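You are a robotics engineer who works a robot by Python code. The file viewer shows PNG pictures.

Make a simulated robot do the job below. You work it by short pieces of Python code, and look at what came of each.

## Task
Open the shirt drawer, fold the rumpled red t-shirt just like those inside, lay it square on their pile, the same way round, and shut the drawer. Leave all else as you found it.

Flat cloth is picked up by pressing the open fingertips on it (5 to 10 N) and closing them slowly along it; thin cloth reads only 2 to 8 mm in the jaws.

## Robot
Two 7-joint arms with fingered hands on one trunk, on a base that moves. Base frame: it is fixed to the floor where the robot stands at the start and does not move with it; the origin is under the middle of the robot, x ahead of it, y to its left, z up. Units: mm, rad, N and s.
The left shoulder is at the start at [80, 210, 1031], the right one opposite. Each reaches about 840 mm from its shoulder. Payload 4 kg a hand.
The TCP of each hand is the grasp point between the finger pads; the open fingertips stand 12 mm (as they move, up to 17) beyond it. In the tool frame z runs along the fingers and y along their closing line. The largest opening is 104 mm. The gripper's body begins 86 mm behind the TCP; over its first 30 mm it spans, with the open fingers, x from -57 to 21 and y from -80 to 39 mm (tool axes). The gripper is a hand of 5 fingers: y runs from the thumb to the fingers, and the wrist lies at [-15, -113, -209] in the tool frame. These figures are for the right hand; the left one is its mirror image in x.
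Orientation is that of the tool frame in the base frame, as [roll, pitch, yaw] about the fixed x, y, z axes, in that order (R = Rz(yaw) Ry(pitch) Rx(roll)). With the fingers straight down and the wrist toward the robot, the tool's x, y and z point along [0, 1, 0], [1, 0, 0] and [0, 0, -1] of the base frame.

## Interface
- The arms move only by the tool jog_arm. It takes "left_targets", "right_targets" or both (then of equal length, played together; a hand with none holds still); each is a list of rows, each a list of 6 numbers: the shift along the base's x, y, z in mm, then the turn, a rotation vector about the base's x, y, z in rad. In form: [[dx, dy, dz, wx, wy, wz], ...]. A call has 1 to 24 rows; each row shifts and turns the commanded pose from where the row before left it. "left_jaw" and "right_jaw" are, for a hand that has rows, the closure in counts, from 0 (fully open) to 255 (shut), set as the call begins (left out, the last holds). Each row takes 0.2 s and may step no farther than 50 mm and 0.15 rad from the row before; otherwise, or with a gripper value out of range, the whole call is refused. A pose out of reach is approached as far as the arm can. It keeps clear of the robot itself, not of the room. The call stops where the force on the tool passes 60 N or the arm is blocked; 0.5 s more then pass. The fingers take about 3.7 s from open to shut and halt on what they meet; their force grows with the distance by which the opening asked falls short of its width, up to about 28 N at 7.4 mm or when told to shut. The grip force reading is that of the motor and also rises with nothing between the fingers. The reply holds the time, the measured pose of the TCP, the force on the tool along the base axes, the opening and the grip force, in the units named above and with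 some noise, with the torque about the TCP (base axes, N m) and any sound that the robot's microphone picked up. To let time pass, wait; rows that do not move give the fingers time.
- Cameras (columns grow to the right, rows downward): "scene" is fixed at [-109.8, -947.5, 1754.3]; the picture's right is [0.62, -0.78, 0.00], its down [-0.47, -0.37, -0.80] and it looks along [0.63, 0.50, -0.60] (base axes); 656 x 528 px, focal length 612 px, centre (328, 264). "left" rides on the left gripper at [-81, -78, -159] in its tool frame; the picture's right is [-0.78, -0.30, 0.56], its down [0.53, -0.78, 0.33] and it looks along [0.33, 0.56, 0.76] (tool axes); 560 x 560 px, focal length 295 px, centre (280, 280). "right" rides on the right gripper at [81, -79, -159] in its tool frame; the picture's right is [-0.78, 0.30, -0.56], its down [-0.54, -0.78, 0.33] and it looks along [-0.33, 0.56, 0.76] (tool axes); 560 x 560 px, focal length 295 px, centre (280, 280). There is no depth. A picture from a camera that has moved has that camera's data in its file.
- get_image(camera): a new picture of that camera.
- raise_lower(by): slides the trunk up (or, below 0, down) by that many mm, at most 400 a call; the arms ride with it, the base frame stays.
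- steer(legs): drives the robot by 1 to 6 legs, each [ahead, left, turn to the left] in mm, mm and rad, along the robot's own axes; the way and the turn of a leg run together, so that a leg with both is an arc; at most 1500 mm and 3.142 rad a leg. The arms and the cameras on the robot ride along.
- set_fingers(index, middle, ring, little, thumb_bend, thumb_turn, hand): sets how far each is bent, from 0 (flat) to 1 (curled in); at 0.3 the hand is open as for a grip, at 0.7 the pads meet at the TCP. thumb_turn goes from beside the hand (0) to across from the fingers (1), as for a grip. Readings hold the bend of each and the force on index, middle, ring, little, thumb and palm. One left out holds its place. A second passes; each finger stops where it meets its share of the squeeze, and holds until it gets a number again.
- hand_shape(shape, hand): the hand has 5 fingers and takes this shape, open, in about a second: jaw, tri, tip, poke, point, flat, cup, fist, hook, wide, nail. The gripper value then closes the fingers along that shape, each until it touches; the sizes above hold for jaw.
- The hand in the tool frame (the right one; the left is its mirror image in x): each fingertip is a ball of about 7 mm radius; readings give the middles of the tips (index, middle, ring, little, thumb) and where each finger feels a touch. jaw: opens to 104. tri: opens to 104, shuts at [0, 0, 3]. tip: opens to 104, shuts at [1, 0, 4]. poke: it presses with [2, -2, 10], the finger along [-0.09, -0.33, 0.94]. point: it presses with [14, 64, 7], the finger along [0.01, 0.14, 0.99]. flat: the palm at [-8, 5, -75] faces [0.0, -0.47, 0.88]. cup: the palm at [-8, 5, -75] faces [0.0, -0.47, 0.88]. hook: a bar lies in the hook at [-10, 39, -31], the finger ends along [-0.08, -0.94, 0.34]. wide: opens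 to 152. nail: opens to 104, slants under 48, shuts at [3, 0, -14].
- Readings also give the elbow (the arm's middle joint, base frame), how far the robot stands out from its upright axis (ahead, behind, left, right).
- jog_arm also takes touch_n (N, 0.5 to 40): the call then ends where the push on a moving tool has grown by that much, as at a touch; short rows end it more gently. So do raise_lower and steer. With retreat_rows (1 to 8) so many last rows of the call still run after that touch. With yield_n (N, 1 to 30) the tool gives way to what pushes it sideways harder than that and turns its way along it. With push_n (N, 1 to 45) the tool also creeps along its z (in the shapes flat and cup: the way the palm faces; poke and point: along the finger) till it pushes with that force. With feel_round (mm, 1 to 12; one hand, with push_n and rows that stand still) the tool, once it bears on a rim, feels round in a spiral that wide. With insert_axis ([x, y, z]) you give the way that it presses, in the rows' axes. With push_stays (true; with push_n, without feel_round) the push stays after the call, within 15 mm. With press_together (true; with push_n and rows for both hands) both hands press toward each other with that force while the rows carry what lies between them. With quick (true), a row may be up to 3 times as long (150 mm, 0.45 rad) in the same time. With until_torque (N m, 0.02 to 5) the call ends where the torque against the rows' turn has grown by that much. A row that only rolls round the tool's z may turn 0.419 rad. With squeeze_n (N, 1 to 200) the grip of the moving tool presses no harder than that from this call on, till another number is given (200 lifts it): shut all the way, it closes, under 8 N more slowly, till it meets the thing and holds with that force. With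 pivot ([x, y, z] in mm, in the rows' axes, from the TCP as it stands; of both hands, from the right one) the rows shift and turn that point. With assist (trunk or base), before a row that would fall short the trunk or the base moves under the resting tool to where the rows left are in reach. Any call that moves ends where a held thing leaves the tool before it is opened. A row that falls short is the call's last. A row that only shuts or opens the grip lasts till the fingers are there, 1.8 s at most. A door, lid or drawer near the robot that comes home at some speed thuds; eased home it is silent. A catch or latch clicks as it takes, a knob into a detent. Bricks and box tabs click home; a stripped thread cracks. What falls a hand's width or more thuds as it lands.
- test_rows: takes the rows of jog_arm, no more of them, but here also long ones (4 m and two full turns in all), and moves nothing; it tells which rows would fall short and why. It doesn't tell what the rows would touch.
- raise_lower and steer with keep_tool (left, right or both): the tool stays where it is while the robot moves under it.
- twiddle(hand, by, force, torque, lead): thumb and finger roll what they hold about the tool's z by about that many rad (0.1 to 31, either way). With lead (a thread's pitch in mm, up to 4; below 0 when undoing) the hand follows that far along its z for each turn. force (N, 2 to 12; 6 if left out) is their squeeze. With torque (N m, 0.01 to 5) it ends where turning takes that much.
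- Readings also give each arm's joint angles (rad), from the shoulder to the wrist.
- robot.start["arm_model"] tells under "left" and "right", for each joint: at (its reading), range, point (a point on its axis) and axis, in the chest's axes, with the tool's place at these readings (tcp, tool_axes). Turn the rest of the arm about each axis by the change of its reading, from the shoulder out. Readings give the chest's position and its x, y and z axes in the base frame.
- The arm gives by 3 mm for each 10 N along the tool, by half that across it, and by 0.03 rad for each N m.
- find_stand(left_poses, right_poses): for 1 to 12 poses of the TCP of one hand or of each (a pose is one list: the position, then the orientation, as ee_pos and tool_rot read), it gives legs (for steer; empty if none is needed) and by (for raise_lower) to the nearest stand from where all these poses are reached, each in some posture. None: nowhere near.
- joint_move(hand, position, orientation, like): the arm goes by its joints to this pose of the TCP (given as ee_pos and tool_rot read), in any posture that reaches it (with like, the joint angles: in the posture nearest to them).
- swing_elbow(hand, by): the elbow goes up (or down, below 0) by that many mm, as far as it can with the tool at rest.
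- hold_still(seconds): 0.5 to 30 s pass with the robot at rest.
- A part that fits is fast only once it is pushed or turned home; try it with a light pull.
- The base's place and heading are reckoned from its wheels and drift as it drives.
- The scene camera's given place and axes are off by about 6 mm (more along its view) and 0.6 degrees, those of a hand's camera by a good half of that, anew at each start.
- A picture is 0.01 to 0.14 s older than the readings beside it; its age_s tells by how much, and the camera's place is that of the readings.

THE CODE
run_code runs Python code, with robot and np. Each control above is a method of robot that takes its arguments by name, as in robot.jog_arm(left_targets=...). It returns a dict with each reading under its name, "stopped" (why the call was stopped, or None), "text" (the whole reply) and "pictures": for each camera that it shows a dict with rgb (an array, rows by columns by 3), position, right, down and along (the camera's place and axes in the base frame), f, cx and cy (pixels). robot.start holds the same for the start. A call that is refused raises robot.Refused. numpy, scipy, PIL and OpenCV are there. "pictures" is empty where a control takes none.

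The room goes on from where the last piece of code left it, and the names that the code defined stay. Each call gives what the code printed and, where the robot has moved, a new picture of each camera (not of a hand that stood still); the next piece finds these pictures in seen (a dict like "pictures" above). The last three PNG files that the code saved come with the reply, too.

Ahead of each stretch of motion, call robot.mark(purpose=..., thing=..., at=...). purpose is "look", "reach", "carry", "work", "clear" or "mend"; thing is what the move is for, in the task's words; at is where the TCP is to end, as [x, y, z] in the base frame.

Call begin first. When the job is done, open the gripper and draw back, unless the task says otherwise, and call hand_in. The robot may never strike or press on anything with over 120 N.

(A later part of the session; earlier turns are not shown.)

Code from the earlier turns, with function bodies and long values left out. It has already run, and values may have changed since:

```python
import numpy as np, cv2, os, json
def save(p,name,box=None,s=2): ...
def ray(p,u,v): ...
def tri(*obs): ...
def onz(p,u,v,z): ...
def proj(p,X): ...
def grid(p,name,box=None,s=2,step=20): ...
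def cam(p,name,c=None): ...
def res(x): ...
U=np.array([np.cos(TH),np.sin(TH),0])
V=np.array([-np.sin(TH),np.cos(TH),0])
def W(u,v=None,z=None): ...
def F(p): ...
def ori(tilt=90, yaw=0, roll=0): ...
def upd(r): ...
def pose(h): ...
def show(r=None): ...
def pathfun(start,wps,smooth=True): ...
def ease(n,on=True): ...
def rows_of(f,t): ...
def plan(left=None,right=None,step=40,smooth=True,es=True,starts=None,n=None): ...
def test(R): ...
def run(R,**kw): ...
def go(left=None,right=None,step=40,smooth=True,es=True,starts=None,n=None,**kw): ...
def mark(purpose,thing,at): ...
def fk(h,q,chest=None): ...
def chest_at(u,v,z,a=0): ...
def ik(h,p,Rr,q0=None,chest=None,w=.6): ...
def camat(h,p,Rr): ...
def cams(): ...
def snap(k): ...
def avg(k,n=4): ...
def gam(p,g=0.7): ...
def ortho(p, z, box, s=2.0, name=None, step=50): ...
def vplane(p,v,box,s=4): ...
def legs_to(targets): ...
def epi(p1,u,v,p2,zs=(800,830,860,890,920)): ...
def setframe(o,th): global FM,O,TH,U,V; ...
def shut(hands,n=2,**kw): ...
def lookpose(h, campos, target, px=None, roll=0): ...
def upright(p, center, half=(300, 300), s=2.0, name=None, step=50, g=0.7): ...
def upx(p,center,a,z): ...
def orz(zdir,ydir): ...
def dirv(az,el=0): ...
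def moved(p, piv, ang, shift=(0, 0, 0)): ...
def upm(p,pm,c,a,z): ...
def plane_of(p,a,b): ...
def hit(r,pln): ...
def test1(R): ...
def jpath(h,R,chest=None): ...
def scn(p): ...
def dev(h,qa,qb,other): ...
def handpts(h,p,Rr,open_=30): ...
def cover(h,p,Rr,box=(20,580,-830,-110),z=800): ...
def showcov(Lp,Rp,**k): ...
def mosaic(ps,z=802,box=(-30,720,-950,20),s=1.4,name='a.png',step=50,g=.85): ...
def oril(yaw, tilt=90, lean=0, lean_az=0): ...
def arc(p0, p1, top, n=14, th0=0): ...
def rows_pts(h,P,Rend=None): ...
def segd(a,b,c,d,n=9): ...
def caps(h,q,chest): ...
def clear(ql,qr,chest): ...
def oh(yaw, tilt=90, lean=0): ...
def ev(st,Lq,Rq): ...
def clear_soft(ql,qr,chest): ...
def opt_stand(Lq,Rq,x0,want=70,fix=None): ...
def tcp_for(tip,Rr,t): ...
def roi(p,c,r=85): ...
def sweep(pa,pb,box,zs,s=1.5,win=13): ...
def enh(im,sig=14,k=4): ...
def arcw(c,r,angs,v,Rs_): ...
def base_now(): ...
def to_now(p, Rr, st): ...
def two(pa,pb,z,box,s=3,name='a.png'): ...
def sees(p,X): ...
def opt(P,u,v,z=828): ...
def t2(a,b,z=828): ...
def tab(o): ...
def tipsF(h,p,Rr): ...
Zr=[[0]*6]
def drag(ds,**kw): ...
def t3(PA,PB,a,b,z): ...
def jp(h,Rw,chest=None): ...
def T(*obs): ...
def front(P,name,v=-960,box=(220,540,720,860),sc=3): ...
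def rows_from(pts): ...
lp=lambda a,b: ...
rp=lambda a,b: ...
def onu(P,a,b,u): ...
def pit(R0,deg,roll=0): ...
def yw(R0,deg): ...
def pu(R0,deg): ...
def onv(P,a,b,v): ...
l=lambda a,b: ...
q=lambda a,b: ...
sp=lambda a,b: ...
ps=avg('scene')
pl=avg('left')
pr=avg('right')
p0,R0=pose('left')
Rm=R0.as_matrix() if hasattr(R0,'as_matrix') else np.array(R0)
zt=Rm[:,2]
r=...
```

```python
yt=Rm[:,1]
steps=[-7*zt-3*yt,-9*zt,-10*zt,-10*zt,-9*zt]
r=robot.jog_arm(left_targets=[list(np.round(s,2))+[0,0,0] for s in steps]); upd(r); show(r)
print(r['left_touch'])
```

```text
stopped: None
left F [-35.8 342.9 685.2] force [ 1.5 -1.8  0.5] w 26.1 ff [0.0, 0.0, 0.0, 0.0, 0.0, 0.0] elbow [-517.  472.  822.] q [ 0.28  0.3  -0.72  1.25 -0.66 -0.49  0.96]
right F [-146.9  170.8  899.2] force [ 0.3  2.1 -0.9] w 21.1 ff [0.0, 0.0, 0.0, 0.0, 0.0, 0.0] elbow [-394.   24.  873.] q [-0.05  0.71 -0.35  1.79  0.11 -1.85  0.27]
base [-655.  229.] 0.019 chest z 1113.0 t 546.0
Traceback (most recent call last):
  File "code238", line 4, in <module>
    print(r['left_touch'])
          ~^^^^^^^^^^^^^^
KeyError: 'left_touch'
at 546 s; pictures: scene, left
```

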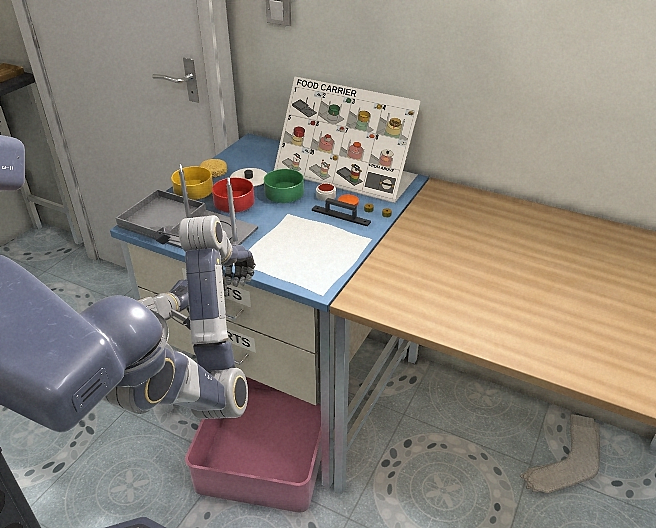

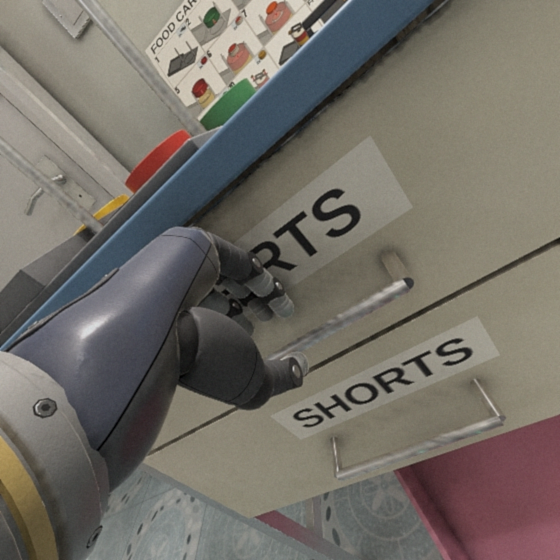

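```python
pl_,Rl_=pose('left'); pr_,Rr_=pose('right')
tl=W(-190,360,790); tr=W(-230,110,905)
Rw=plan(left=[(W(-75,346,722),Rl_),(tl,Rl_)], right=[(tr,Rr_)], n=12)
print(type(Rw))
print(test1(Rw))
```

```text
<class 'dict'>
every row is in reach
at 546 s; pictures: scene
```

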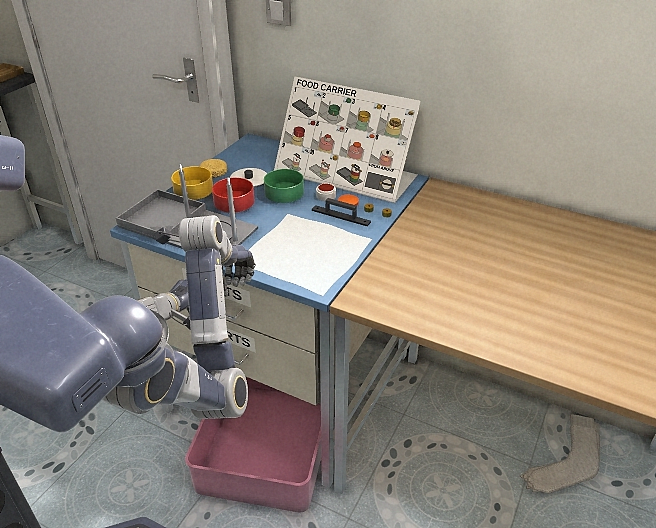

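```python
print({k:np.round(np.array(v)[:4,:3],1).tolist() for k,v in Rw.items()})
mark('clear','the shirt drawer',tl)
r=run(Rw,left_jaw=0,right_jaw=0,squeeze_n=200)
```

```text
{'left': [[-4.5, -0.4, 4.7], [-9.8, -0.7, 10.0], [-13.5, -0.9, 12.6], [-14.1, -0.8, 11.5]], 'right': [[-2.5, -2.5, 0.2], [-5.4, -5.3, 0.4], [-7.2, -7.1, 0.6], [-7.2, -7.1, 0.6]]}
at 549 s; pictures: scene, right, left
```

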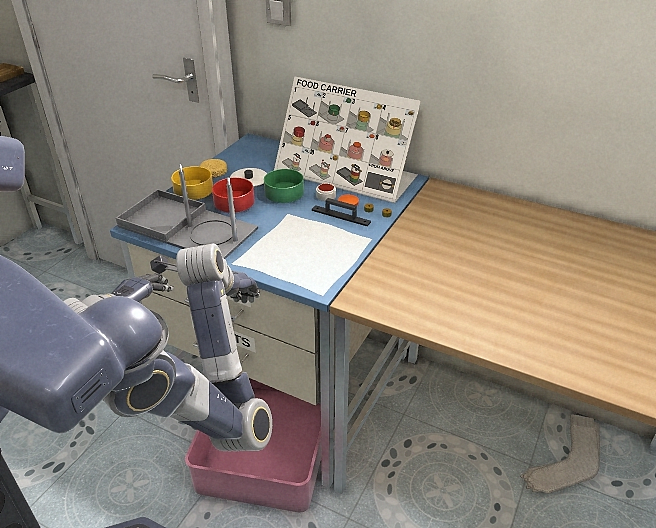

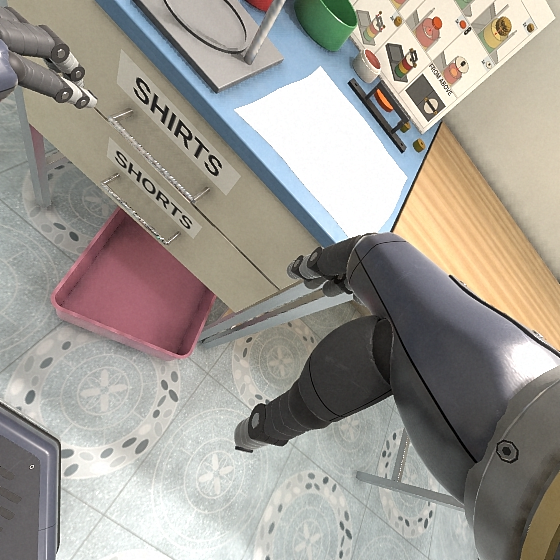

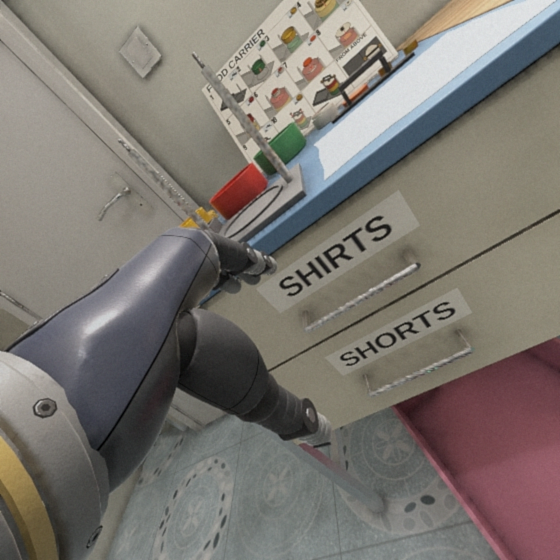

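```python
show(r)
from PIL import Image
a=robot.start['pictures']['scene']['rgb'].astype(float)
ps=avg('scene'); b=ps['rgb'].astype(float)
d=np.abs(a/a.mean()-b/b.mean()).mean(2)
im=np.hstack([a,b]).clip(0,255).astype(np.uint8)
Image.fromarray(im).save('/tmp/cmp.png')
box=(95,60,445,520)
ca=Image.fromarray(a.astype(np.uint8)).crop(box).resize((875,1150),Image.LANCZOS)
cb=Image.fromarray(b.clip(0,255).astype(np.uint8)).crop(box).resize((875,1150),Image.LANCZOS)
Image.fromarray(np.hstack([np.array(ca),np.array(cb)])).save('/tmp/cmp2.png')
Image.fromarray((np.abs(a-b).mean(2)*4).clip(0,255).astype(np.uint8)).resize((1312,1056)).save('/tmp/diff.png')
```

```text
stopped: None
left F [-189.9  360.3  789.9] force [ 1.5 -0.6  0.8] w 98.3 ff [0.0, 0.0, 0.1, 0.0, 0.1, 0.0] elbow [-680.  406.  830.] q [ 0.42 -0.29 -0.62  2.04 -0.38 -0.65  0.23]
right F [-230.1  109.3  905.6] force [ 1.4  2.5 -0.7] w 97.9 ff [0.0, 0.0, 0.0, 0.0, 0.0, 0.0] elbow [-427.  -46.  859.] q [ 0.35  0.62 -0.64  2.16  0.31 -2.01  0.35]
base [-655.  229.] 0.019 chest z 1112.9 t 549.4
at 552 s; pictures: cmp.png, cmp2.png, diff.png
```

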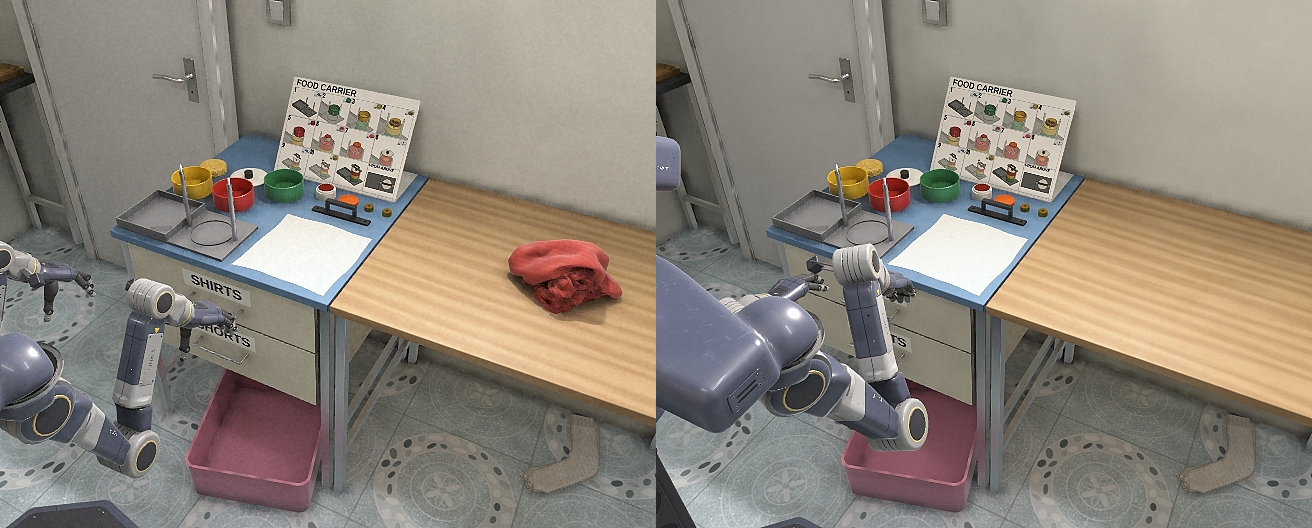

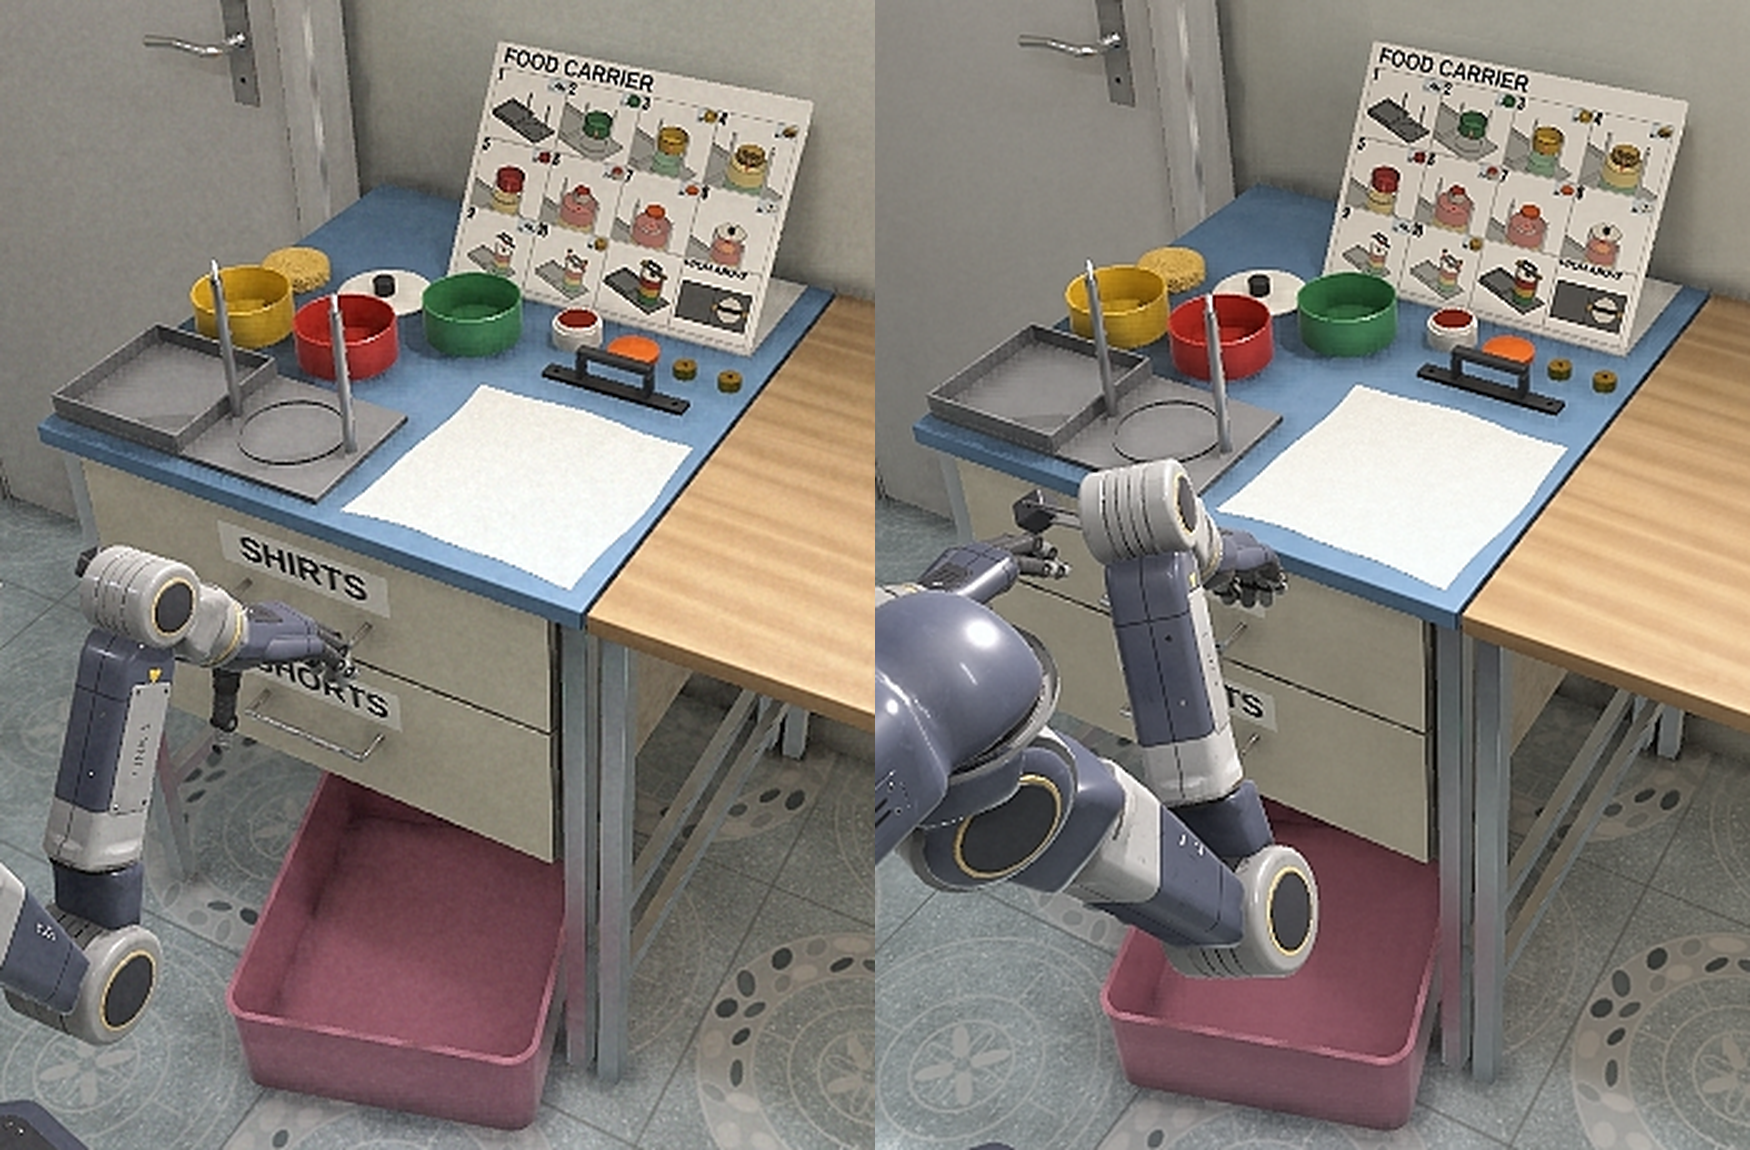

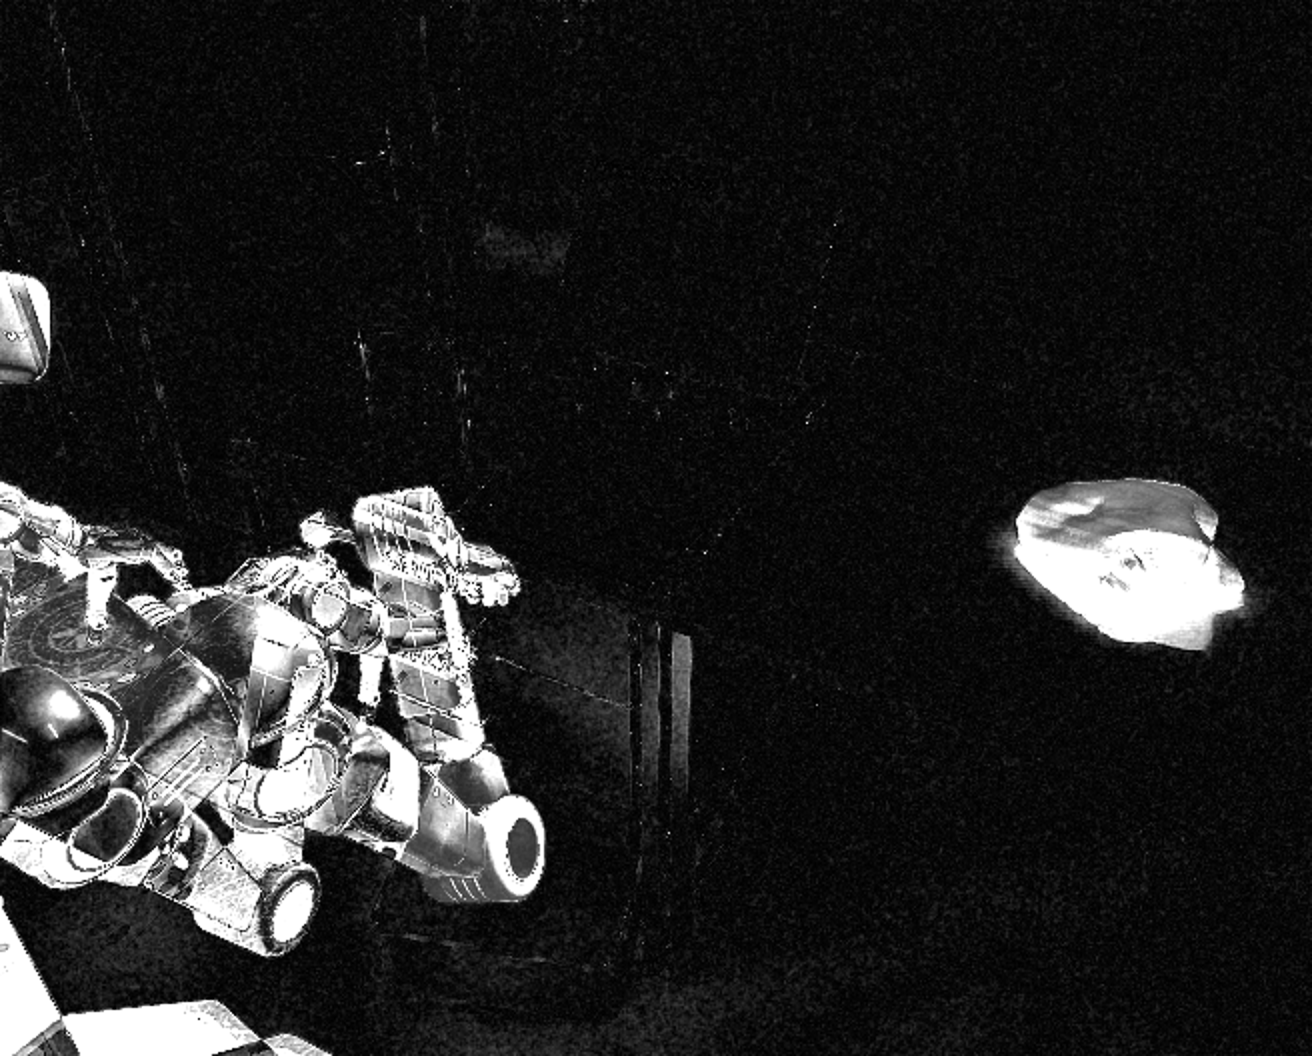

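Request:
hand_in()

```text
Handed in.
```

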